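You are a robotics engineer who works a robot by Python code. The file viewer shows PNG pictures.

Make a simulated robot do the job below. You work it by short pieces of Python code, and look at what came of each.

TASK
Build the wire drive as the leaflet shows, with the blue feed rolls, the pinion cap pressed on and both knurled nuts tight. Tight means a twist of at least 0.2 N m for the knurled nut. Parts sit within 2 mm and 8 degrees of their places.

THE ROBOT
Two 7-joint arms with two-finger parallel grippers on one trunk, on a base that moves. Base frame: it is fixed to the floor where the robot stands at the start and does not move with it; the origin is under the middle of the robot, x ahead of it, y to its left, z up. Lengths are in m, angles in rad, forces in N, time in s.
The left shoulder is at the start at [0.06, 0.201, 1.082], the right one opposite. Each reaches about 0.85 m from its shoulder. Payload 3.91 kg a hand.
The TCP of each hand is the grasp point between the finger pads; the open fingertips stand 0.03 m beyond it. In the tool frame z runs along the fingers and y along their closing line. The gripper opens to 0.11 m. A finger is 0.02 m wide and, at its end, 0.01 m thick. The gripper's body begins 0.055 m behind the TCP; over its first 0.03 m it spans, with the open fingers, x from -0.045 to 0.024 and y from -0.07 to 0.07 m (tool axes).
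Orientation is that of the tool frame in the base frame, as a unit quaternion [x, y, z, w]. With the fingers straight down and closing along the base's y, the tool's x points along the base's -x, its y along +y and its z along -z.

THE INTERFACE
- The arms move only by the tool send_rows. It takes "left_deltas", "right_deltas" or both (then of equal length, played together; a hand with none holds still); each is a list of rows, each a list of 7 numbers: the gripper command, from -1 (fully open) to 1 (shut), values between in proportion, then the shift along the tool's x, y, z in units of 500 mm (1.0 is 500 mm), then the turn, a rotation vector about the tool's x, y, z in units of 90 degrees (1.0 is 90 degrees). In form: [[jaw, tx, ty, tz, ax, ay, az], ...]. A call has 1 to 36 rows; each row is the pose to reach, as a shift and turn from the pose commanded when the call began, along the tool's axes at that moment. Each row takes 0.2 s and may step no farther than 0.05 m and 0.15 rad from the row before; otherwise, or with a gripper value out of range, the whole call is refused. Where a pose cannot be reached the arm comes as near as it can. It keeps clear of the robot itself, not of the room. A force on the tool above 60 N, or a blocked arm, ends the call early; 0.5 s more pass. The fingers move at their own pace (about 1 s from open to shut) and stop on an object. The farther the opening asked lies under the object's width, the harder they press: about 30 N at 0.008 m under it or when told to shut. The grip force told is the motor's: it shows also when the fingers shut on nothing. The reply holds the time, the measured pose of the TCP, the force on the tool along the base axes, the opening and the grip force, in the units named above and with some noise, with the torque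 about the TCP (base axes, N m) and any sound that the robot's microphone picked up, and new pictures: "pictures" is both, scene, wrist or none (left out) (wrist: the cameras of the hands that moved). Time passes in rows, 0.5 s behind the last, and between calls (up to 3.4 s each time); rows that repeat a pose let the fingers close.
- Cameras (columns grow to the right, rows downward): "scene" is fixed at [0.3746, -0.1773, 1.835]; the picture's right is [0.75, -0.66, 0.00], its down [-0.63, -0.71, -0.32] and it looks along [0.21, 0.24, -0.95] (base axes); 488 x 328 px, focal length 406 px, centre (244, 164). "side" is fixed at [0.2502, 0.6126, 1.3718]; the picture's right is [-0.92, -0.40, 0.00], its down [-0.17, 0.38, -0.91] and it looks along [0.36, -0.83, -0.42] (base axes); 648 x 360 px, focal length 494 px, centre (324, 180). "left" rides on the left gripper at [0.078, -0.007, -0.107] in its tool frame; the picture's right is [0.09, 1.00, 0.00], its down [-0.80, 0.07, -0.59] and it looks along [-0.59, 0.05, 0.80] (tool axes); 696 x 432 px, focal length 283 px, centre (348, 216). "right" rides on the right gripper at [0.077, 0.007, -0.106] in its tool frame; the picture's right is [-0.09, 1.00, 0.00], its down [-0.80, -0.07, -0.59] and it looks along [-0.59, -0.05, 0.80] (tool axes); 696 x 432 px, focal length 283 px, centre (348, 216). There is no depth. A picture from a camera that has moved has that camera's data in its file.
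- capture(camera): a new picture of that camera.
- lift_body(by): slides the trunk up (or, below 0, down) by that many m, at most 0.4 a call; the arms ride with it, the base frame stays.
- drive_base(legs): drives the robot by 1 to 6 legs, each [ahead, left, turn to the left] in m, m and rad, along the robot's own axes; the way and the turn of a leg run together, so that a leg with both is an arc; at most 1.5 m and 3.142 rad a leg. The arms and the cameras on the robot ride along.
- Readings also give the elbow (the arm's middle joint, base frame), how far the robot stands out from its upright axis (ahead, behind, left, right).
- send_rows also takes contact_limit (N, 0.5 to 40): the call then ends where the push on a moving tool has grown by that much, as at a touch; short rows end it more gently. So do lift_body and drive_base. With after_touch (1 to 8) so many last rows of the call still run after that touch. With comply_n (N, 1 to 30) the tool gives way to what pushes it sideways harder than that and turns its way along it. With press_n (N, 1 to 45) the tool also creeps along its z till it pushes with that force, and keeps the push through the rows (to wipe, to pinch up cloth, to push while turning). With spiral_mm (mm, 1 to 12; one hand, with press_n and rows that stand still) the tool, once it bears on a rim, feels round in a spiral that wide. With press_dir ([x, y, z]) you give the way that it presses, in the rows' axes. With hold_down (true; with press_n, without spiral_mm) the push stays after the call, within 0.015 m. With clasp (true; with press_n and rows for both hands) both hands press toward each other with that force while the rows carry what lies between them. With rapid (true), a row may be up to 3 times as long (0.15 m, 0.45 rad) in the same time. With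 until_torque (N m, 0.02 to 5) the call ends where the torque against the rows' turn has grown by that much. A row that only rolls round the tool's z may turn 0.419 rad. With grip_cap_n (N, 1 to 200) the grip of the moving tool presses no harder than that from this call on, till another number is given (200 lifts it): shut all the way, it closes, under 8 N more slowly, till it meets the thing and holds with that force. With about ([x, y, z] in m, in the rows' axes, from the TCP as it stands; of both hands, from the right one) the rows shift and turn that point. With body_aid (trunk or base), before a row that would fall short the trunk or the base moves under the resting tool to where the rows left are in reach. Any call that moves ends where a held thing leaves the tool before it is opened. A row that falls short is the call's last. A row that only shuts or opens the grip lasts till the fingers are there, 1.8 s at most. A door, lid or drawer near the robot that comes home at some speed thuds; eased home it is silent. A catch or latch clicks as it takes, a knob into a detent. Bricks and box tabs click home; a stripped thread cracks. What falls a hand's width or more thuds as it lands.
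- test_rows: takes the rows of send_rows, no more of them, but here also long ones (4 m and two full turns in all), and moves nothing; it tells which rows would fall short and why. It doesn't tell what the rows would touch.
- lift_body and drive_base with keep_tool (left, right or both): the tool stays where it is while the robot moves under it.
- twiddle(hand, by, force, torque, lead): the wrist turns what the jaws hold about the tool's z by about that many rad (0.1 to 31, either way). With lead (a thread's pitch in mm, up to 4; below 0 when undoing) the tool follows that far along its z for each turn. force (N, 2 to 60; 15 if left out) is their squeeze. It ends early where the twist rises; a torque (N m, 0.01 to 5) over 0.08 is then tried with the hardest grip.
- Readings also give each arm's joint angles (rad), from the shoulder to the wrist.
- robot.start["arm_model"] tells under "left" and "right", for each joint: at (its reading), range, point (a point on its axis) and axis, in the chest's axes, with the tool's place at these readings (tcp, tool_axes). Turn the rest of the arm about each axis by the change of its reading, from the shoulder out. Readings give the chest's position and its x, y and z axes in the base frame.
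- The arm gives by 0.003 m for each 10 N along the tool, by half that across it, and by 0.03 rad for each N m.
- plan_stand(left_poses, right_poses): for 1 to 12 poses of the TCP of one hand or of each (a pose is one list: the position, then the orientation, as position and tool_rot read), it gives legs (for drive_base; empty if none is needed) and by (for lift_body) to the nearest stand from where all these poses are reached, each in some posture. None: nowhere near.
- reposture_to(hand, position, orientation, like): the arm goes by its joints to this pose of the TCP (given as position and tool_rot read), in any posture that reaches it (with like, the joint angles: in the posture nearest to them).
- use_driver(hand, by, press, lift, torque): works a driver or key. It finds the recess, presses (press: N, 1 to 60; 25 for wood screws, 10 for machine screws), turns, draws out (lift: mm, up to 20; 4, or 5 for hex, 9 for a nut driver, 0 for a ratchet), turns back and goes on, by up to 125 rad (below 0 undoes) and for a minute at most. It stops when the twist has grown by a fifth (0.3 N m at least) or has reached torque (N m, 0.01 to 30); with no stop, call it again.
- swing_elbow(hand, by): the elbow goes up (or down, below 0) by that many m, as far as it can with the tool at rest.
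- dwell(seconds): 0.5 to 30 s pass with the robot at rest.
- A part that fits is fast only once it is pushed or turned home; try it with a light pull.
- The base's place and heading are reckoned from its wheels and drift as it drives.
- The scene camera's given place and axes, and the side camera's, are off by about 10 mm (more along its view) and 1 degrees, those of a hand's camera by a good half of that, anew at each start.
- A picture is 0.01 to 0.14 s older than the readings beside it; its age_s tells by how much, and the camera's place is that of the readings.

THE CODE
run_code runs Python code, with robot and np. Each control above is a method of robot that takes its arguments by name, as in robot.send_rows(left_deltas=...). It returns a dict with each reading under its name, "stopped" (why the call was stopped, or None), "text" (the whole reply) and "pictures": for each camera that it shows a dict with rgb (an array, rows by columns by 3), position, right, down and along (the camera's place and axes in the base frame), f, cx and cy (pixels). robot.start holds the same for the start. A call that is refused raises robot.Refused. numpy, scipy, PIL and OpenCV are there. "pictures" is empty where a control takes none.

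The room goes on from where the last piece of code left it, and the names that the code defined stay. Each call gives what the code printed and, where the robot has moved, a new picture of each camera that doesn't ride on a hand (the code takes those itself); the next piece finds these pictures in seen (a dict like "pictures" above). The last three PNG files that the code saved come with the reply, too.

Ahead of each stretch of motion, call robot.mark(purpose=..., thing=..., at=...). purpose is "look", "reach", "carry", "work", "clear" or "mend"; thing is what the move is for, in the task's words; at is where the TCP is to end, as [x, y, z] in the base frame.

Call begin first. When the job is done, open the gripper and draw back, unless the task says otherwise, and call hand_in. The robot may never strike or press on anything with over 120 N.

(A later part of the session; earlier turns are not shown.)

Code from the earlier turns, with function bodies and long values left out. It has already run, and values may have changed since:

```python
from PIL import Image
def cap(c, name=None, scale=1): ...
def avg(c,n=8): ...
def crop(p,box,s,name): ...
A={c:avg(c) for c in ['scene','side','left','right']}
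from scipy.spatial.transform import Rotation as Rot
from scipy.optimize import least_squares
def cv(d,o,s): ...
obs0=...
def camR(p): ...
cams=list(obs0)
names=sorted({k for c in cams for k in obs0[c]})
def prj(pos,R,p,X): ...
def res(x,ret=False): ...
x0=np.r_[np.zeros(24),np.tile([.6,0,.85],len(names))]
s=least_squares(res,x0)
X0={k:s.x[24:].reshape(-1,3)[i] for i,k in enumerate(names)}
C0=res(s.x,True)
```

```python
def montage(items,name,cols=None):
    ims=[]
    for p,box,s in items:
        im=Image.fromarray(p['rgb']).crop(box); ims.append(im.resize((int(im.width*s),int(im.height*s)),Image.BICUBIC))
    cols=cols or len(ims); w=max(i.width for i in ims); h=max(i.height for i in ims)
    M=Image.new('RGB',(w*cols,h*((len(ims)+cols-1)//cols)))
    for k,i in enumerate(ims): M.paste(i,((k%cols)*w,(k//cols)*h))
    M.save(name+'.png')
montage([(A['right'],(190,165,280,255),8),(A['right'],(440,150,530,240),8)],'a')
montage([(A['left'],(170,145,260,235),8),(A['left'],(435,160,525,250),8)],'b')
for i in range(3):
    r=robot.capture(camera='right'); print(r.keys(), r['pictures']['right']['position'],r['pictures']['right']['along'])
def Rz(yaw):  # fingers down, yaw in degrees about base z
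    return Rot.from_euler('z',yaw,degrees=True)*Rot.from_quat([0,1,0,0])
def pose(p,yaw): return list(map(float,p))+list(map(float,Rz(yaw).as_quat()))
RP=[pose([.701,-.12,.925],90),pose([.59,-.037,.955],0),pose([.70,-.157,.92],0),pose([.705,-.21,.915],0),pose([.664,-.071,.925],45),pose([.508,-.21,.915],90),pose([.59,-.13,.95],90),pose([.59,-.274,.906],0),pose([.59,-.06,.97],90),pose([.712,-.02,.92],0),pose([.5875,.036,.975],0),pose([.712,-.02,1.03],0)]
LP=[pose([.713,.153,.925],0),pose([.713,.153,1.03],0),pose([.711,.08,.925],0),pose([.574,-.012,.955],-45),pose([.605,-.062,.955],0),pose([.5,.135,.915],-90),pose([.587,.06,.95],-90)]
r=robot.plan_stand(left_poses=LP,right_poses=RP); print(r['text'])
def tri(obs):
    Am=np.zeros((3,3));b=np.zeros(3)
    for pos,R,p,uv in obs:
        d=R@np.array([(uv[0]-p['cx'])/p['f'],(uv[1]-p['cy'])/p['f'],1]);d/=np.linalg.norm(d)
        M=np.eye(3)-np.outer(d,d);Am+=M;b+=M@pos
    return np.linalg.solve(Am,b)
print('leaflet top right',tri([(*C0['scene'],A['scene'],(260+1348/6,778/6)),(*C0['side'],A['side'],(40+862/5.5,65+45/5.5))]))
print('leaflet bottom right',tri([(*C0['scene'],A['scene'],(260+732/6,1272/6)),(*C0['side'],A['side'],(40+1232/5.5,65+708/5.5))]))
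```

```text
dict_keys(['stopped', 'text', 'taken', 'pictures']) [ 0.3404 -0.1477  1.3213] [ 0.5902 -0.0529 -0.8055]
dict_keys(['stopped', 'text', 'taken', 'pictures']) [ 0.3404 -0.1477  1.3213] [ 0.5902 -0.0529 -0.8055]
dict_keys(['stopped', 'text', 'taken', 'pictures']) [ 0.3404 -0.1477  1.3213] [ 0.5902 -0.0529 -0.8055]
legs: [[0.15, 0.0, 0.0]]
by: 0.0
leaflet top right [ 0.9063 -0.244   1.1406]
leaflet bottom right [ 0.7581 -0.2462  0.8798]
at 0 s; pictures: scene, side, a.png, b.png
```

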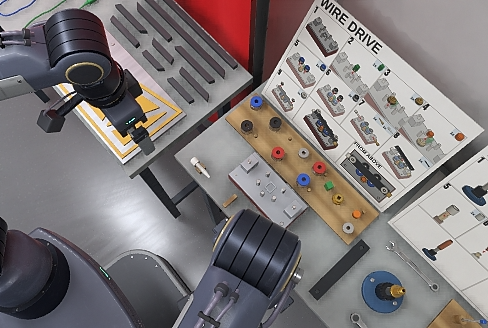

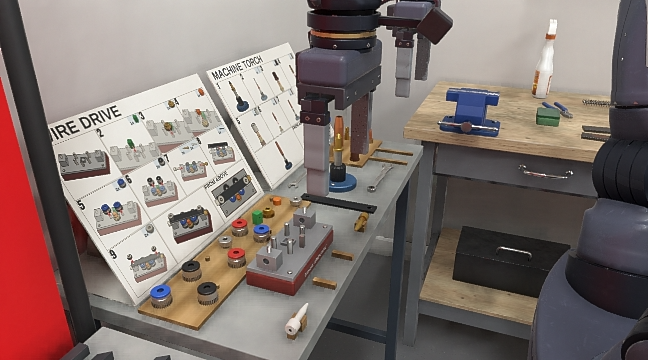

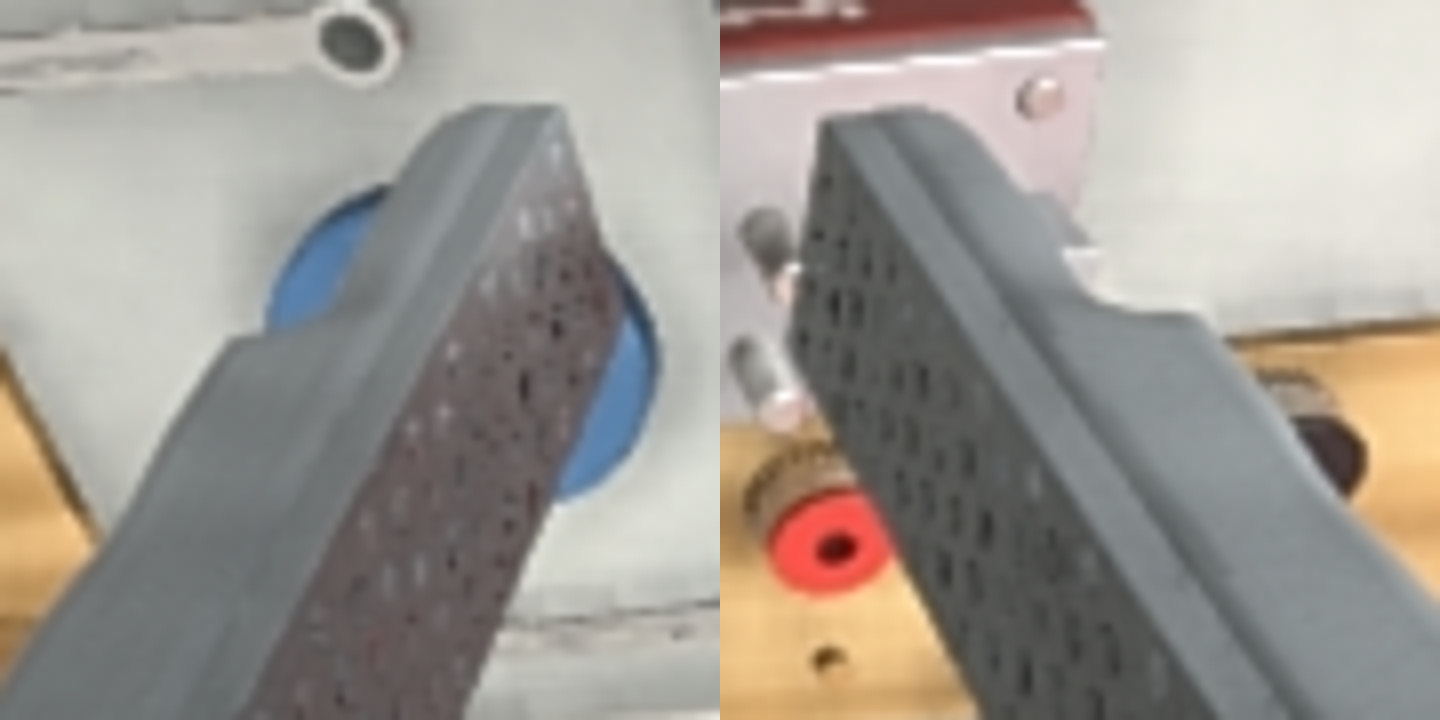

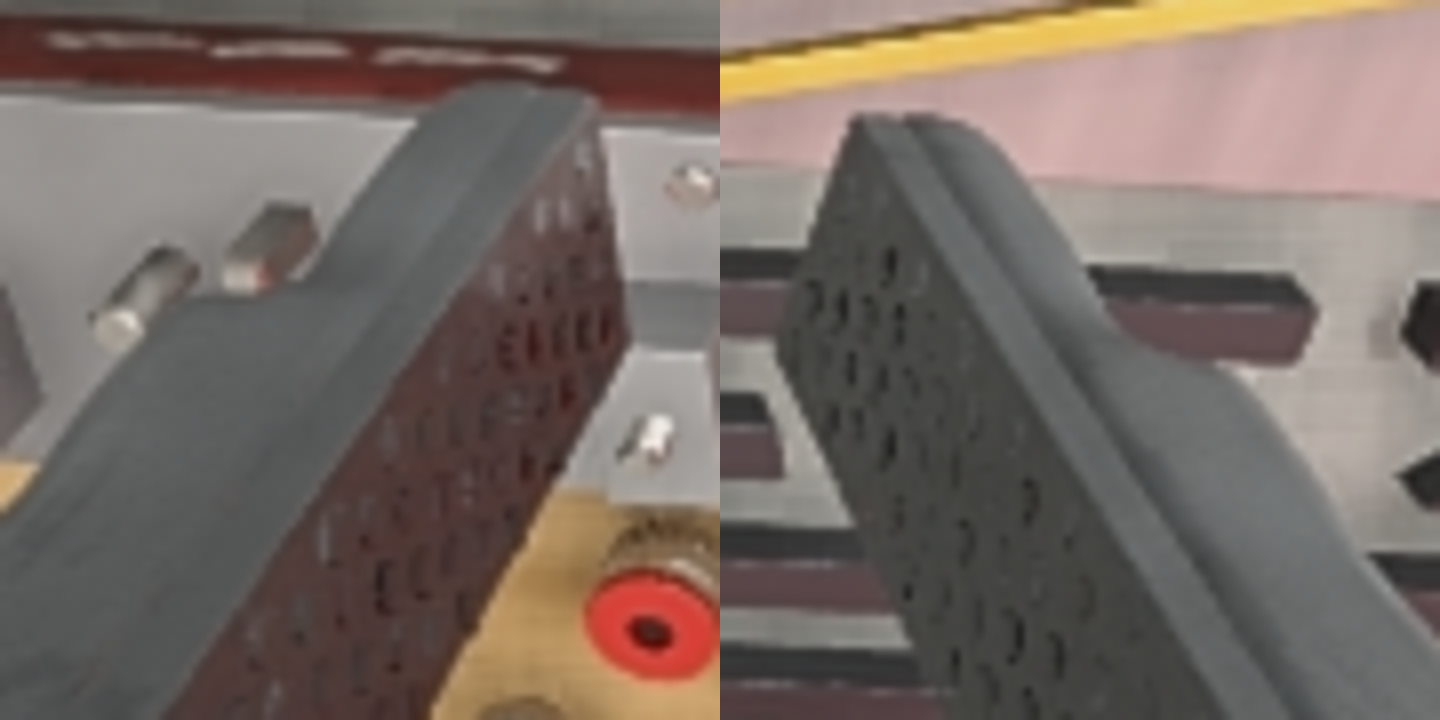

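```python
def ray(pos,R,p,uv):
    d=R@np.array([(uv[0]-p['cx'])/p['f'],(uv[1]-p['cy'])/p['f'],1]);return d/np.linalg.norm(d)
def onz(pos,R,p,uv,z):
    d=ray(pos,R,p,uv);return pos+d*(z-pos[2])/d[2]
for z in (0.1,.2,.3):
    print(z,[onz(*C0['scene'],A['scene'],uv,z) for uv in [(128,251),(150,252),(170,263),(190,292)]])
print('leg',onz(*C0['scene'],A['scene'],(177,216),0), onz(*C0['right'],A['right'],(424,53),0),onz(*C0['right'],A['right'],(231,79),0),onz(*C0['right'],A['right'],(464,16),0))
crop(A['scene'],(0,130,300,328),4.5,'a')
for dx in (0.05,0.08,0.10,0.12):
    sh=lambda L:[[p[0]-dx]+p[1:] for p in L]
    print(dx, robot.plan_stand(left_poses=sh(LP),right_poses=sh(RP))['text'])
st=robot.start
HE0={}
for h in ('left','right'):
    Rt=Rot.from_quat(st[h+'_tool_rot']).as_matrix(); pt=np.array(st[h+'_position'])
    HE0[h]=(Rt.T@(A[h]['position']-pt),Rt.T@camR(A[h]))
    print(h,HE0[h][0],'\n',HE0[h][1].T)
FC={'right':[(260.4,178.0),(268.1,204.4),(452.3,164.8),(448.8,193.1)],'left':[(244.8,156.9),(248.9,187.3),(451.6,174.4),(441.9,203.8)]}
F3=np.array([[.01,-.055,.03],[-.01,-.055,.03],[.01,.055,.03],[-.01,.055,.03]])
for h in HE0: print(h,prj(*HE0[h],A[h],F3)-FC[h])
print(st['right_position'],st['right_tool_rot'])
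```

```text
0.1 [array([0.1459, 0.2701, 0.1   ]), array([0.2129, 0.2074, 0.1   ]), array([0.2489, 0.1179, 0.1   ]), array([ 0.2409, -0.0255,  0.1   ])]
0.2 [array([0.1595, 0.2442, 0.2   ]), array([0.2226, 0.1851, 0.2   ]), array([0.2565, 0.1008, 0.2   ]), array([ 0.249 , -0.0342,  0.2   ])]
0.3 [array([0.1731, 0.2182, 0.3   ]), array([0.2323, 0.1629, 0.3   ]), array([0.2642, 0.0838, 0.3   ]), array([ 0.2571, -0.0429,  0.3   ])]
leg [0.3912 0.2796 0.    ] [0.5092 0.1414 0.    ] [ 0.537  -0.6766  0.    ] [0.3977 0.2846 0.    ]
0.05 legs: [[0.225, -0.075, 0.0]]
by: -0.1
0.08 legs: [[0.15, 0.0, 0.0]]
by: 0.0
0.1 legs: [[0.15, 0.0, 0.0]]
by: -0.1
0.12 legs: [[0.15, 0.0, 0.0]]
by: -0.1
left [ 0.0788 -0.0056 -0.1084] 
 [[ 0.09    0.9959 -0.0005]
 [-0.801   0.0721 -0.5943]
 [-0.5919  0.0539  0.8042]]
right [ 0.0777  0.0085 -0.1063] 
 [[-0.0885  0.9961  0.0003]
 [-0.8012 -0.071  -0.5942]
 [-0.5918 -0.0529  0.8043]]
left [[-2.0377  0.8557]
 [-1.5721  2.8784]
 [-5.0205  0.0418]
 [-5.3533  0.7326]]
right [[-18.2274  -3.1746]
 [-15.2925   0.8935]
 [ -3.6229  -6.6176]
 [ -4.4613  -2.0977]]
[0.4179, -0.1562, 1.2148] [0.0, 1.0, 0.0, -0.001]
at 0 s; pictures: scene, side, a.png
```

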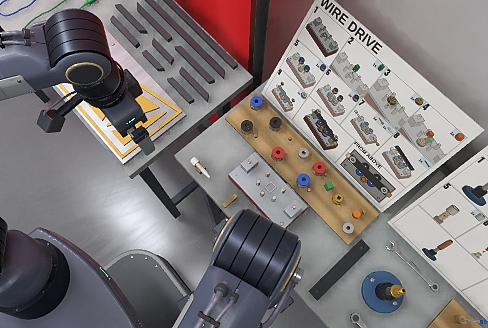

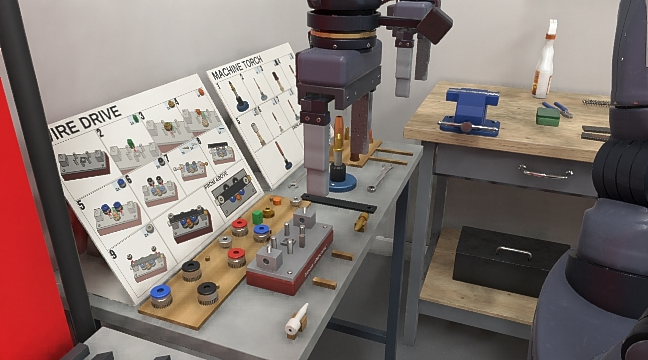

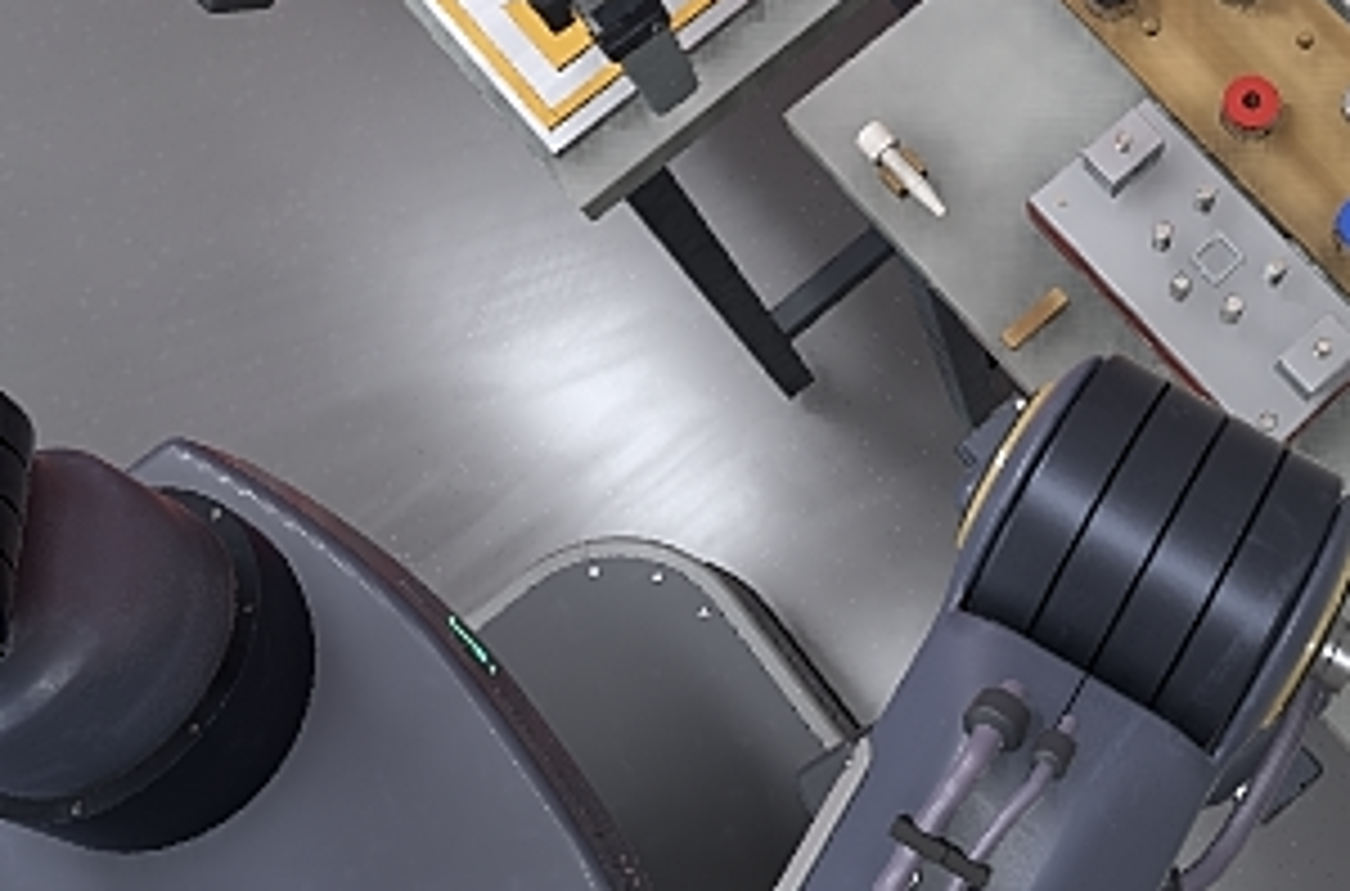

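```python
dx=.12
for p in RP: print('R',np.round(p[:3],3),robot.plan_stand(right_poses=[[p[0]-dx,p[1]+.02]+p[2:]])['text'].replace('\n',' '))
for p in LP: print('L',np.round(p[:3],3),robot.plan_stand(left_poses=[[p[0]-dx,p[1]+.02]+p[2:]])['text'].replace('\n',' '))
print(tri([(*C0['scene'],A['scene'],(583/4.5,130+210/4.5)),(*C0['left'],A['left'],(386,31))]))
for z in (.9,.95,1.0): print([onz(*C0['scene'],A['scene'],(u/4.5,130+v/4.5),z) for u,v in [(180,436),(350,530),(500,660),(650,885)]])
```

```text
R [ 0.701 -0.12   0.925] legs: [[0.075, 0.0, 0.0]] by: 0.0
R [ 0.59  -0.037  0.955] legs: [] by: 0.0
R [ 0.7   -0.157  0.92 ] legs: [] by: 0.0
R [ 0.705 -0.21   0.915] legs: [] by: 0.0
R [ 0.664 -0.071  0.925] legs: [] by: 0.0
R [ 0.508 -0.21   0.915] legs: [] by: 0.0
R [ 0.59 -0.13  0.95] legs: [] by: 0.0
R [ 0.59  -0.274  0.906] legs: [] by: 0.0
R [ 0.59 -0.06  0.97] legs: [] by: 0.0
R [ 0.712 -0.02   0.92 ] legs: [[0.075, 0.0, 0.0]] by: 0.0
R [0.588 0.036 0.975] legs: [] by: 0.0
R [ 0.712 -0.02   1.03 ] legs: [[0.075, 0.0, 0.0]] by: 0.0
L [0.713 0.153 0.925] legs: [[0.075, 0.0, 0.0]] by: 0.0
L [0.713 0.153 1.03 ] legs: [[0.075, 0.0, 0.0]] by: 0.0
L [0.711 0.08  0.925] legs: [[0.075, 0.0, 0.0]] by: 0.0
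L [ 0.574 -0.012  0.955] legs: [] by: 0.0
L [ 0.605 -0.062  0.955] legs: [] by: 0.0
L [0.5   0.135 0.915] legs: [] by: 0.0
L [0.587 0.06  0.95 ] legs: [] by: 0.0
[0.3593 0.2111 0.8773]
[array([0.1352, 0.2356, 0.9   ]), array([0.1741, 0.141 , 0.9   ]), array([0.1948, 0.0416, 0.9   ]), array([ 0.1898, -0.0878,  0.9   ])]
[array([0.1485, 0.2133, 0.95  ]), array([0.1853, 0.1238, 0.95  ]), array([0.2049, 0.0298, 0.95  ]), array([ 0.2002, -0.0925,  0.95  ])]
[array([0.1618, 0.1909, 1.    ]), array([0.1965, 0.1066, 1.    ]), array([0.2149, 0.018 , 1.    ]), array([ 0.2105, -0.0973,  1.    ])]
at 0 s; pictures: scene, side
```

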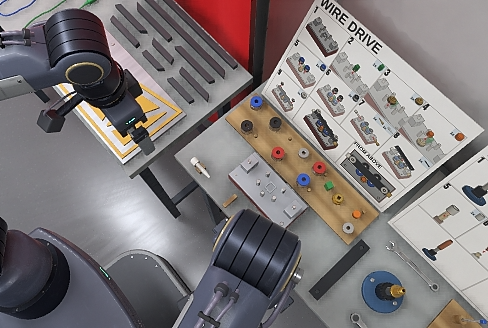

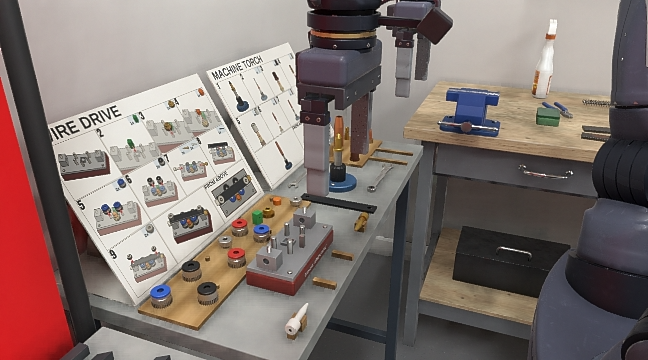

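```python
LAST=dict(robot.start)
def upd(r):
    LAST.update({k:v for k,v in r.items() if k!='pictures'}); return r
robot.mark(purpose='reach',thing='green middle guide',at=[0.568,-0.176,1.215])
r=upd(robot.drive_base(legs=[[0.15,-0.02,0]]))
print(r['text'])
B={c:avg(c,4) for c in ['left','right']}
crop(B['right'],(0,0,696,300),2,'a');crop(B['left'],(0,0,696,300),2,'b')
```

```text
clock: 1.7
left_position: [0.5621, 0.1449, 1.1978]
left_tool_rot: [0.002, 1.0, 0.0, -0.001]
left_force: [-0.4, 0.1, -0.6]
left_torque: [0.01, 0.03, -0.01]
left_width: 0.11
left_finger_force: 0.1
left_joint angles: [-0.452, 0.211, -0.08, 1.489, -0.309, 1.574, 0.393]
left_elbow: [0.2738, 0.2634, 1.404]
right_position: [0.5646, -0.1788, 1.2156]
right_tool_rot: [0.002, 1.0, -0.001, -0.002]
right_force: [0.5, 0.3, 0.2]
right_torque: [0.0, 0.02, 0.01]
right_width: 0.1099
right_finger_force: 0.1
right_joint angles: [-0.695, 0.246, -0.351, 1.419, -0.244, 1.614, 0.354]
right_elbow: [0.273, -0.2853, 1.4063]
trunk travel left (down, up): [-0.526, 0.064]
robot x, y, heading: [0.1499, -0.016, -0.006]
stands out: [0.467, 0.287, 0.358, 0.334]
chest position: [0.149, -0.0202, 1.0808]
chest axes: [[1.0, -0.0041, -0.0019], [0.0041, 1.0, 0.0], [0.0019, 0.0, 1.0]]
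at 2 s; pictures: scene, side, a.png, b.png
```

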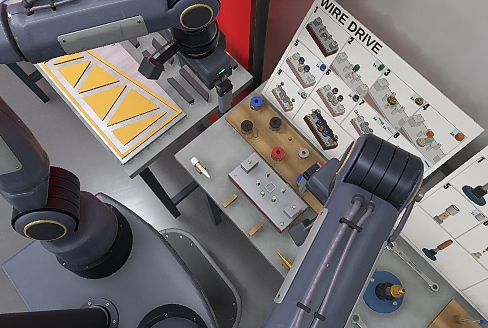

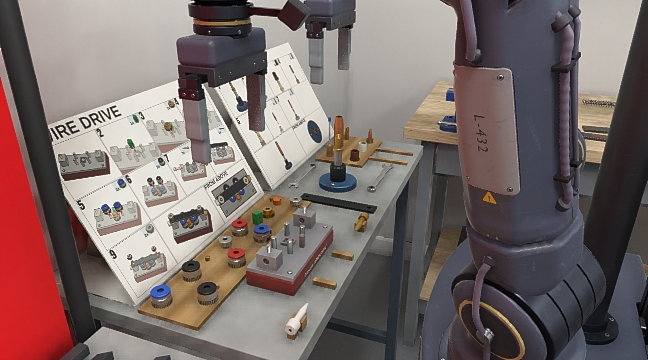

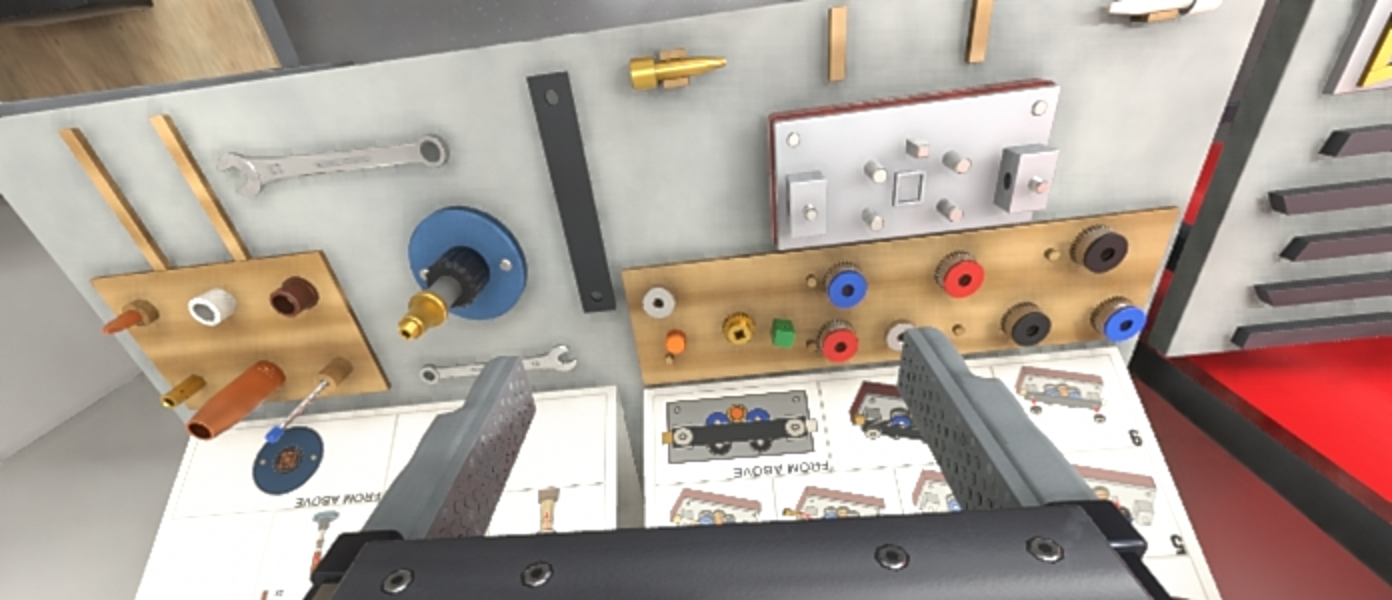

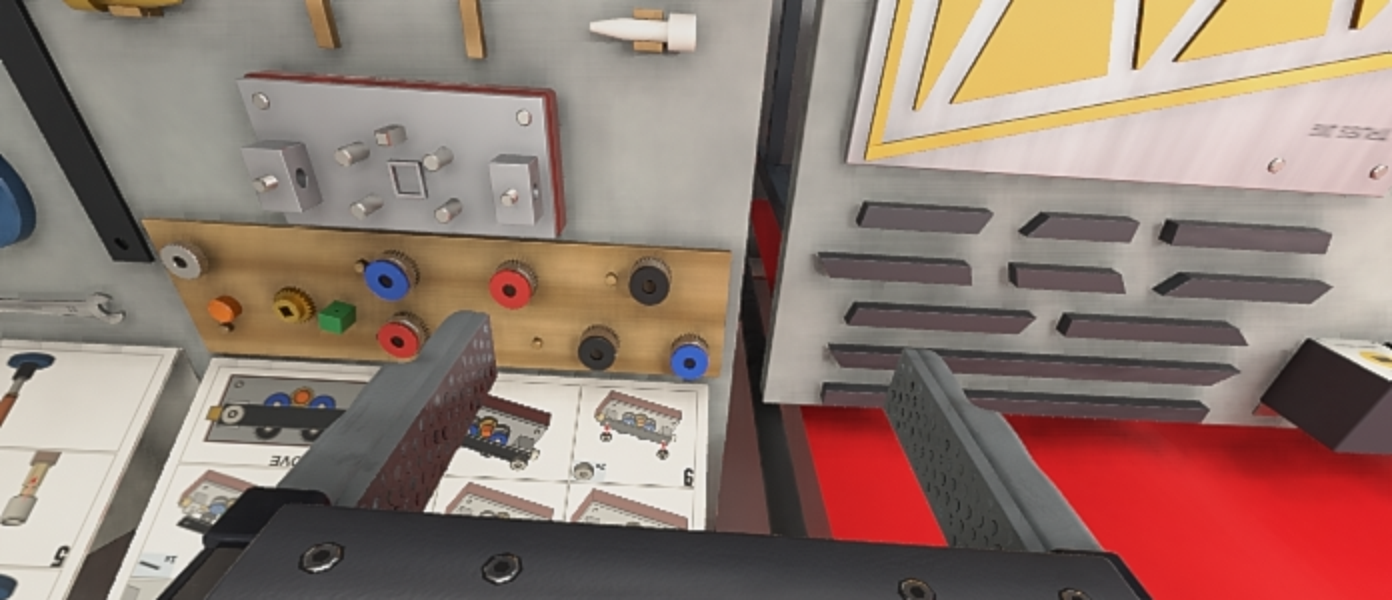

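```python
for h in ('left','right'):
    Rt=Rot.from_quat(LAST[h+'_tool_rot']).as_matrix(); pt=np.array(LAST[h+'_position'])
    print(h,Rt.T@(B[h]['position']-pt),HE0[h][0],Rot.from_matrix((Rt.T@camR(B[h]))@HE0[h][1].T).as_rotvec(),B[h]['position']-A[h]['position'],Rot.from_matrix(camR(B[h])@camR(A[h]).T).as_rotvec())
crop(B['right'],(300,0,600,200),5,'a');crop(B['left'],(70,0,370,200),5,'b')
```

```text
left [ 0.0772 -0.0062 -0.1068] [ 0.0788 -0.0056 -0.1084] [ 0.0022 -0.0006  0.0019] [ 0.1509 -0.0215  0.0002] [-0.0022  0.0015 -0.0039]
right [ 0.0769  0.0079 -0.1052] [ 0.0777  0.0085 -0.1063] [-0.0023 -0.0013 -0.0002] [ 0.1478 -0.0227 -0.0002] [ 0.0003  0.0007 -0.0038]
at 2 s; pictures: a.png, b.png
```

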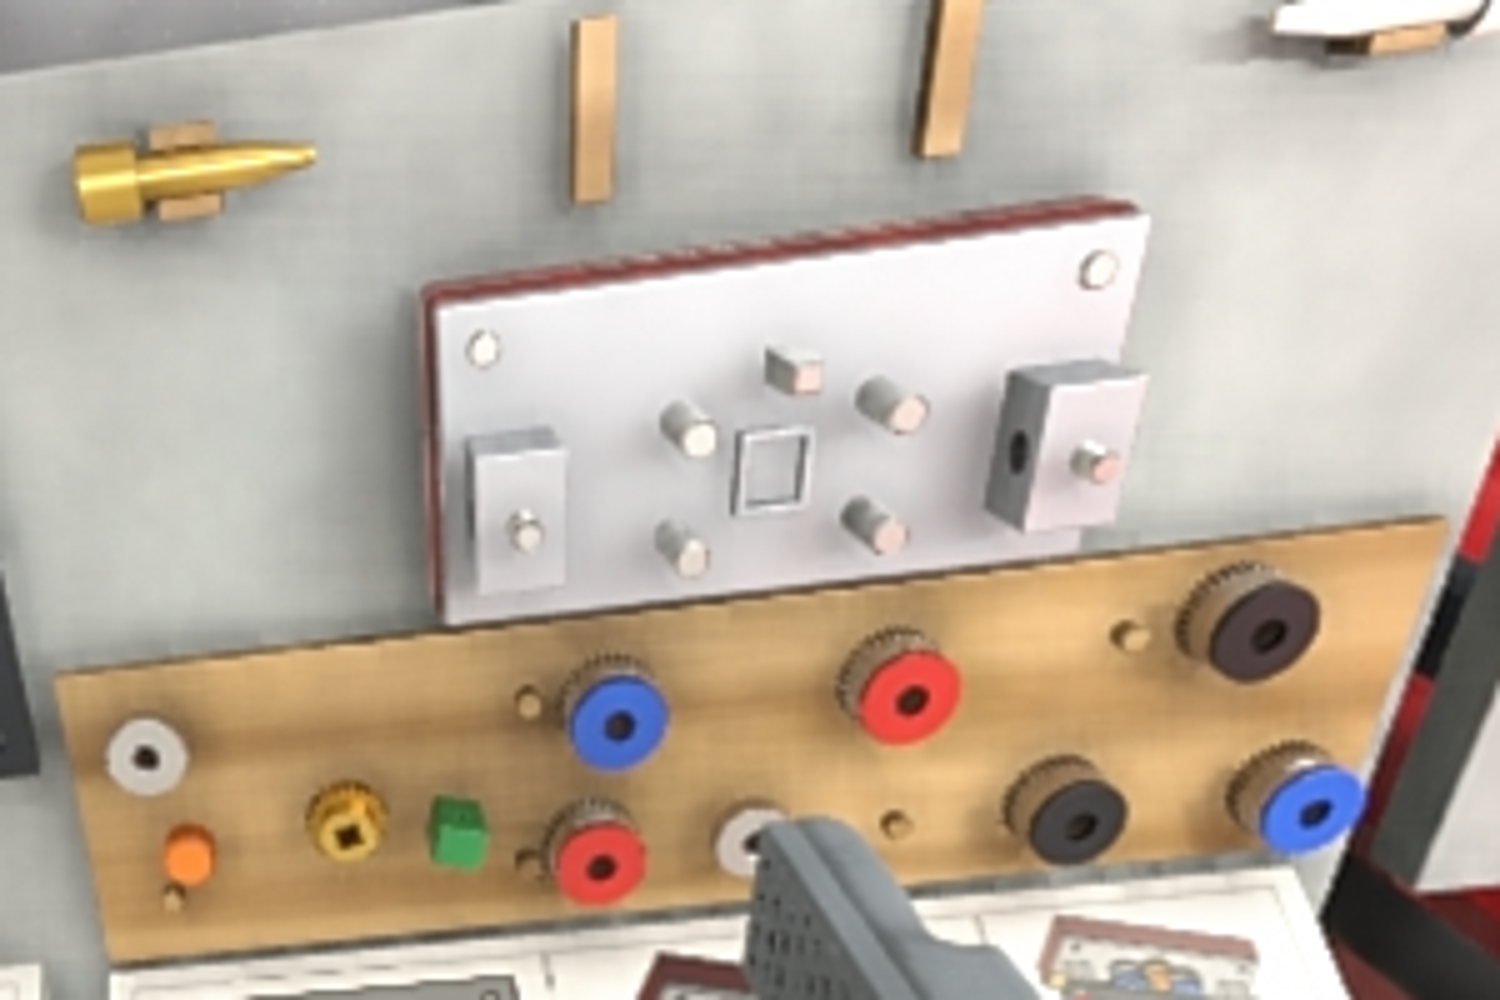

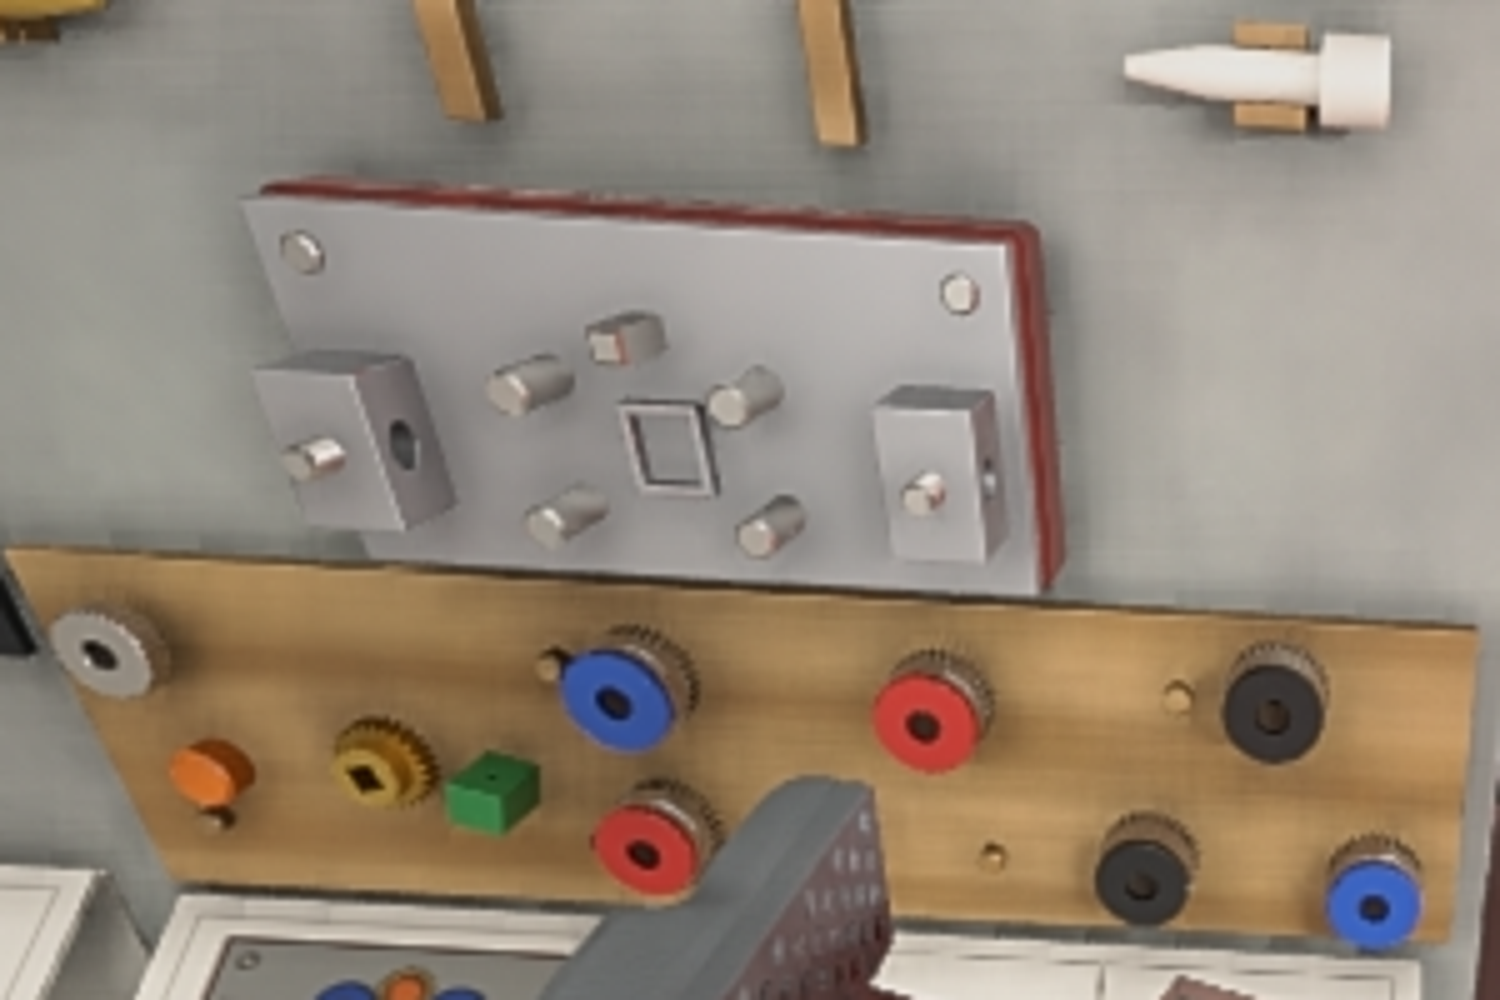

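```python
obs1={'right':cv(dict(blueA=(1315,811),blackA=(1268,634),blackB=(1079,823),redA=(912,699),redB=(601,865),blueB=(620,725),green=(459,848),pinion=(348,836),cap=(189,859),nutB=(146,757),studL=(1101,468),studR=(526,535),screwL=(1099,270),screwR=(484,348),btip=(318,155),trayNR=(55,677),trayNL=(1449,518),shaft=(809,378),pinNR=(699,439),pinFR=(692,560),pinFL=(890,537),pinNL=(909,415),pocket=(772,470),plNL=(1150,215),plNR=(438,309),plFR=(446,624),pegA=(1134,638),pegB=(898,826),pegC=(529,706)),(300,0),5),
'left':cv(dict(blueA=(1373,906),blackA=(1273,714),blackB=(1141,883),redA=(924,724),redB=(644,852),blueB=(615,703),green=(474,811),pinion=(364,778),cap=(202,777),nutB=(99,655),studL=(919,499),studR=(298,464),screwL=(959,293),screwR=(301,252),wtip=(1125,67),trayNR=(5,550),trayNL=(1477,630),shaft=(604,348),pinNR=(507,395),pinFR=(546,528),pinFL=(756,539),pinNL=(728,408),pocket=(668,449),plNL=(1004,244),plNR=(243,198),plFL=(1036,594),pegA=(1177,699),pegB=(991,857),pegC=(549,667)),(70,0),5)}
# nominal hand-eye: mean of samples
HEs={h:[HE0[h]] for h in HE0}
def toolpose(r,h): return np.array(r[h+'_position']),Rot.from_quat(r[h+'_tool_rot']).as_matrix()
def addHE(h,r,p):
    pt,Rt=toolpose(r,h); HEs[h].append((Rt.T@(p['position']-pt),Rt.T@camR(p)))
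def HEn(h): return np.mean([a for a,b in HEs[h]],0),Rot.from_matrix([b for a,b in HEs[h]]).mean().as_matrix()
for h in HE0: addHE(h,LAST,B[h])
V={}
def addview(name,h,p,r,pts=None,pre=False):
    V[name]=dict(h=h,p=p,r={k:v for k,v in r.items() if k not in('pictures','text','arm_model')},pts=pts or {},pre=pre)
for c in ('scene','side'): addview(c,c,A[c],{},obs0[c])
for h in HE0:
    addview(h[0]+'0',h,A[h],robot.start,obs0[h],True); addview(h[0]+'1',h,B[h],LAST,obs1[h])
def toolprior(v):
    h=v['h'];pt,Rt=toolpose(v['r'],h);t,Rc=HEn(h)
    R2=camR(v['p'])@Rc.T;Rm=Rot.from_matrix([Rt,R2]).mean().as_matrix()
    return (pt+v['p']['position']-Rm@t)/2,Rm
def rv(d): return Rot.from_rotvec(d).as_matrix()
def BA(verbose=True):
    global HE,X,CP,TP
    vn=[k for k in V if V[k]['pts']]
    cnt={}
    for k in vn:
        for n in V[k]['pts']: cnt[n]=cnt.get(n,0)+1
    nm=sorted(n for n in cnt if cnt[n]>1); ix={n:i for i,n in enumerate(nm)}
    pri={k:toolprior(V[k]) for k in vn if V[k]['h'] in HE0}; hn={h:HEn(h) for h in HE0}
    ob={k:([ix[n] for n in V[k]['pts'] if n in ix],np.array([V[k]['pts'][n] for n in V[k]['pts'] if n in ix])) for k in vn}
    o=15+6*len(vn)
    def f(x,ret=False):
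        r=[];he={};cp={};tp={};Xs=x[o:].reshape(-1,3)
        for i,h in enumerate(('left','right')):
            d=x[6*i:6*i+6];he[h]=(hn[h][0]+d[:3],rv(d[3:])@hn[h][1]);r+=[d[:3]/.005,d[3:]/.008]
            r.append((prj(*he[h],A[h],F3)-FC[h]).ravel()/.8)
        od=x[12:15];r.append(od/[.003,.003,.005])
        for i,k in enumerate(vn):
            v=V[k];d=x[15+6*i:21+6*i]
            if k in pri:
                pt,Rt=pri[k];pt=pt+d[:3];Rt=rv(d[3:])@Rt;r+=[d[:3]/.0005,d[3:]/.0012]
                if v['pre']: Ro=rv([0,0,od[2]]);pt=Ro@pt+[od[0],od[1],0];Rt=Ro@Rt
                tp[k]=(pt,Rt);cp[k]=(pt+Rt@he[v['h']][0],Rt@he[v['h']][1])
            else:
                cp[k]=(v['p']['position']+d[:3],rv(d[3:])@camR(v['p']));r+=[d[:3]/.01,d[3:]/.015]
            r.append((prj(*cp[k],v['p'],Xs[ob[k][0]])-ob[k][1]).ravel()/.3)
        return (he,cp,tp,Xs) if ret else np.concatenate(r)
    x0=np.r_[np.zeros(o),np.concatenate([X0.get(n,[.6,0,.9]) for n in nm])]
    s=least_squares(f,x0,loss='soft_l1',f_scale=2,x_scale=.001)
    HE,CP,TP,Xs=f(s.x,True);X={n:Xs[ix[n]] for n in nm}
    cov=np.linalg.inv(s.jac.T@s.jac);sd=np.sqrt(np.diag(cov))
    if verbose:
        print('he',s.x[:12].reshape(2,6),'\nsd',sd[:12].reshape(2,6),'od',s.x[12:15],'rms',np.sqrt(np.mean(s.fun**2)))
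        for i,k in enumerate(vn): print(k,s.x[15+6*i:21+6*i],np.abs(prj(*CP[k],V[k]['p'],Xs[ob[k][0]])-ob[k][1]).max().round(2))
        for h in HE: print(h,(prj(*HE[h],A[h],F3)-FC[h]).ravel().round(1))
BA()
for k in X: print(k,X[k])
for k,o,cs in (('r1',(300,0),[(432,827),(484,830),(485,869),(434,865)]),('l1',(70,0),[(445,788),(497,797),(503,836),(452,823)])):
    print([onz(*CP[k],V[k]['p'],(o[0]+u/5,o[1]+v/5),X['green'][2]) for u,v in cs])
```

```text
he [[ 0.     -0.001   0.0017  0.0031 -0.0082 -0.0028]
 [ 0.0085 -0.0051 -0.009   0.0068 -0.0034 -0.0085]] 
sd [[0.0006 0.0006 0.0006 0.0033 0.0038 0.0025]
 [0.0007 0.0007 0.0007 0.0033 0.0037 0.0025]] od [-0.0006 -0.0004 -0.0013] rms 0.767348827078018
scene [ 0.0071  0.0011 -0.0094 -0.013  -0.0007  0.0176] 0.69
side [-0.0096  0.0084  0.0012 -0.007  -0.0018 -0.0061] 0.68
l0 [ 0.0003  0.0003  0.0002 -0.0004  0.0003  0.0004] 1.27
l1 [-0.0001 -0.0004 -0.0001  0.0004 -0.0005 -0.0004] 0.69
r0 [-0.0003 -0.0003  0.     -0.0006  0.0009  0.0001] 0.8
r1 [ 0.0002  0.0003 -0.0001  0.0005 -0.0009  0.0001] 0.51
left [-0.  -1.   0.4  1.5  0.3 -0.8 -0.7  0.3]
right [-0.4 -0.7  0.5  1.2  0.5 -0.9 -0.7  1. ]
barF [ 0.6616 -0.2767  0.8842]
barN [ 0.5175 -0.2804  0.884 ]
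blackA [0.6497 0.1162 0.909 ]
blackB [0.7088 0.0768 0.9095]
blueA [0.7102 0.1504 0.9099]
blueB [ 0.6625 -0.0745  0.9095]
btip [ 0.5069 -0.1601  0.8955]
cap [ 0.7039 -0.2141  0.8983]
green [ 0.7    -0.1241  0.9113]
nutA [ 0.7103 -0.0247  0.903 ]
nutB [ 0.664  -0.2239  0.9028]
pegA [0.6539 0.0863 0.8928]
pegB [0.7134 0.0258 0.8924]
pegC [ 0.6605 -0.1002  0.8931]
pinFL [ 0.6024 -0.0134  0.938 ]
pinFR [ 0.6044 -0.0656  0.9375]
pinNL [ 0.5721 -0.0146  0.9388]
pinNR [ 0.5739 -0.0667  0.9377]
pinion [ 0.6969 -0.1602  0.903 ]
plNL [0.5358 0.0476 0.9119]
plNR [ 0.5421 -0.1311  0.9116]
pocket [ 0.5884 -0.0404  0.9181]
redA [0.6615 0.0144 0.9093]
redB [ 0.7115 -0.0769  0.9095]
screwL [0.5469 0.0366 0.9144]
screwR [ 0.5519 -0.1195  0.9149]
shaft [ 0.5617 -0.0411  0.9363]
studL [0.586  0.0319 0.9489]
studR [ 0.5904 -0.1124  0.9497]
tab [0.4702 0.1809 0.8763]
trayFL [0.7351 0.1766 0.8846]
trayNL [0.6274 0.1744 0.8845]
trayNR [ 0.6416 -0.2515  0.8859]
wtip [0.4989 0.0748 0.8947]
[array([ 0.6919, -0.1332,  0.9113]), array([ 0.6943, -0.1163,  0.9113]), array([ 0.7086, -0.1157,  0.9113]), array([ 0.7058, -0.1325,  0.9113])]
[array([ 0.6937, -0.1309,  0.9113]), array([ 0.6953, -0.1161,  0.9113]), array([ 0.7085, -0.118 ,  0.9113]), array([ 0.7054, -0.1323,  0.9113])]
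at 2 s; pictures: none, as the robot has not moved
```

```python
from scipy.spatial.transform import Slerp
CMD={h:[TP[h[0]+'1'][0].copy(),Rot.from_matrix(TP[h[0]+'1'][1]),0.11] for h in HE0}
def jaw(w): return float(np.clip(1-2*w/.11,-1,1))
def path(p0,wps,rad=.03):
    pts=[np.array(p0,float)]+[np.array(w,float) for w in wps];out=[pts[0]]
    for i in range(1,len(pts)-1):
        a,b,c=pts[i-1:i+2];la,lc=np.linalg.norm(b-a),np.linalg.norm(c-b)
        ra=min(rad,la*.5);rc=min(rad,lc*.5);s=b+(a-b)/la*ra;e=b+(c-b)/lc*rc
        out+=[(1-t)**2*s+2*t*(1-t)*b+t*t*e for t in np.linspace(0,1,12)]
    out.append(pts[-1]);out=np.array(out)
    L=np.r_[0,np.cumsum(np.linalg.norm(np.diff(out,axis=0),axis=1))]
    return out,L
def plan(h,wps,R=None,w=None,step=.04,rspan=(0,1),wspan=(0,1),rad=.03,nmin=2,rstep=.13,ease=True):
    p0,R0,w0=CMD[h];R1=R0 if R is None else (R if isinstance(R,Rot) else Rz(R));w1=w0 if w is None else w
    P_,L=path(p0,wps,rad);dr=(R0.inv()*R1).as_rotvec()
    sp=lambda t,s:np.clip((t-s[0])/(s[1]-s[0]),0,1)
    for n in range(nmin,37):
        t=np.arange(n+1)/n;s=(.35*t+.65*(3*t*t-2*t**3)) if ease else t
        ps=np.stack([np.interp(s*L[-1],L,P_[:,k]) for k in range(3)],1)
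        a=sp(t,rspan);a=.6*a+.4*(3*a*a-2*a**3)
        if np.linalg.norm(np.diff(ps,axis=0),axis=1).max()<=step and np.diff(a).max()*np.linalg.norm(dr)<=rstep: break
    ws=w0+(w1-w0)*sp(t,wspan)
    rows=[[jaw(ws[i])]+list(map(float,R0.inv().apply(ps[i]-p0)/.5))+list(map(float,a[i]*dr/(np.pi/2))) for i in range(1,n+1)]
    return rows,[ps[-1],R1,w1]
def yawtilt(R):
    M=R.as_matrix() if isinstance(R,Rot) else R
    return np.round([np.degrees(np.arctan2(-M[0,1],M[1,1])),np.degrees(M[0,2]),np.degrees(M[1,2])],2)
def show(h,r):
    print('t',r['clock'],'stop',r['stopped'],'pos',r[h+'_position'],'cmd',CMD[h][0],'yaw/tilt',yawtilt(Rot.from_quat(r[h+'_tool_rot'])),'F',r[h+'_force'],'T',r[h+'_torque'],'w',r[h+'_width'],'gf',r[h+'_finger_force'])
    known=set(robot.start)
    for l in r['text'].split('\n'):
        if l.split(':')[0] not in known: print('   >>',l)
def go(h,wps,R=None,w=None,test=False,kw={},**k):
    rows,new=plan(h,wps,R,w,**k)
    if test: print(len(rows),robot.test_rows(**{h+'_deltas':rows})['text']);return
    r=upd(robot.send_rows(**{h+'_deltas':rows},**kw))
    CMD[h]=new
    if r['stopped']: CMD[h]=[np.array(r[h+'_position']),new[1],new[2]]
    show(h,r);return r
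def snap(h,name,n=4):
    p=avg(h,n);addHE(h,LAST,p);addview(name,h,p,LAST)
    pt,Rt=toolprior(V[name]);TP[name]=(pt,Rt);CP[name]=(pt+Rt@HE[h][0],Rt@HE[h][1]);V[name]['cmd']=list(CMD[h]);return p
go('right',[[.700,-.124,1.03],[.700,-.124,.972]],83,.045,test=True,rad=.06)
```

```text
14 every row is in reach
at 2 s; pictures: scene, side
```

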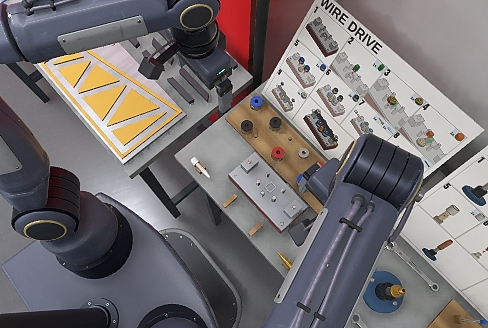

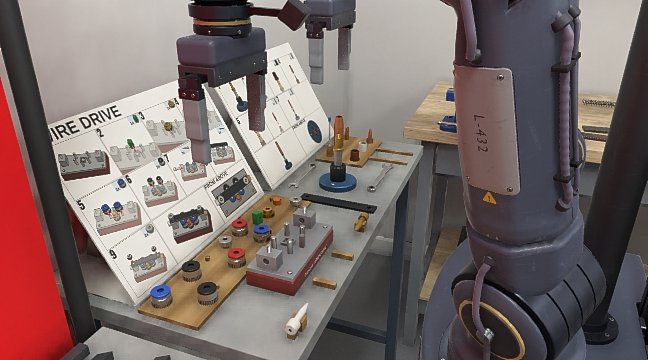

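```python
robot.mark(purpose='reach',thing='green middle guide',at=[.700,-.124,.972])
r=go('right',[[.700,-.124,1.03],[.700,-.124,.972]],83,.045,rad=.06)
p=snap('right','r2');crop(p,(0,0,696,300),2,'a');crop(p,(300,0,480,230),6,'b')
print(TP['r2'][0],yawtilt(TP['r2'][1]),LAST['chest position'])
for k in ('green','pinion','cap','nutB','pegC','studR','screwR'): print(k,prj(*CP['r2'],p,X[k]))
```

```text
t 5.6 stop None pos [0.6963, -0.1236, 0.9723] cmd [ 0.7   -0.124  0.972] yaw/tilt [83.03 -0.25 -0.07] F [0.2, -0.2, 0.0] T [-0.05, -0.04, 0.01] w 0.0451 gf 0.1
   >> right joints allow a turn about the tool's z of: [4.887, -2.269]
[ 0.6974 -0.1226  0.9728] [83.03 -0.21 -0.08] [0.1488, -0.0199, 1.0809]
green [350.461  161.0607]
pinion [343.9714 102.4417]
cap [310.1549  -1.0704]
nutB [383.1883 -47.2501]
pegC [407.2676 169.2093]
studR [551.6213 174.5243]
screwR [588.5441 126.2662]
at 6 s; pictures: scene, side, a.png, b.png
```

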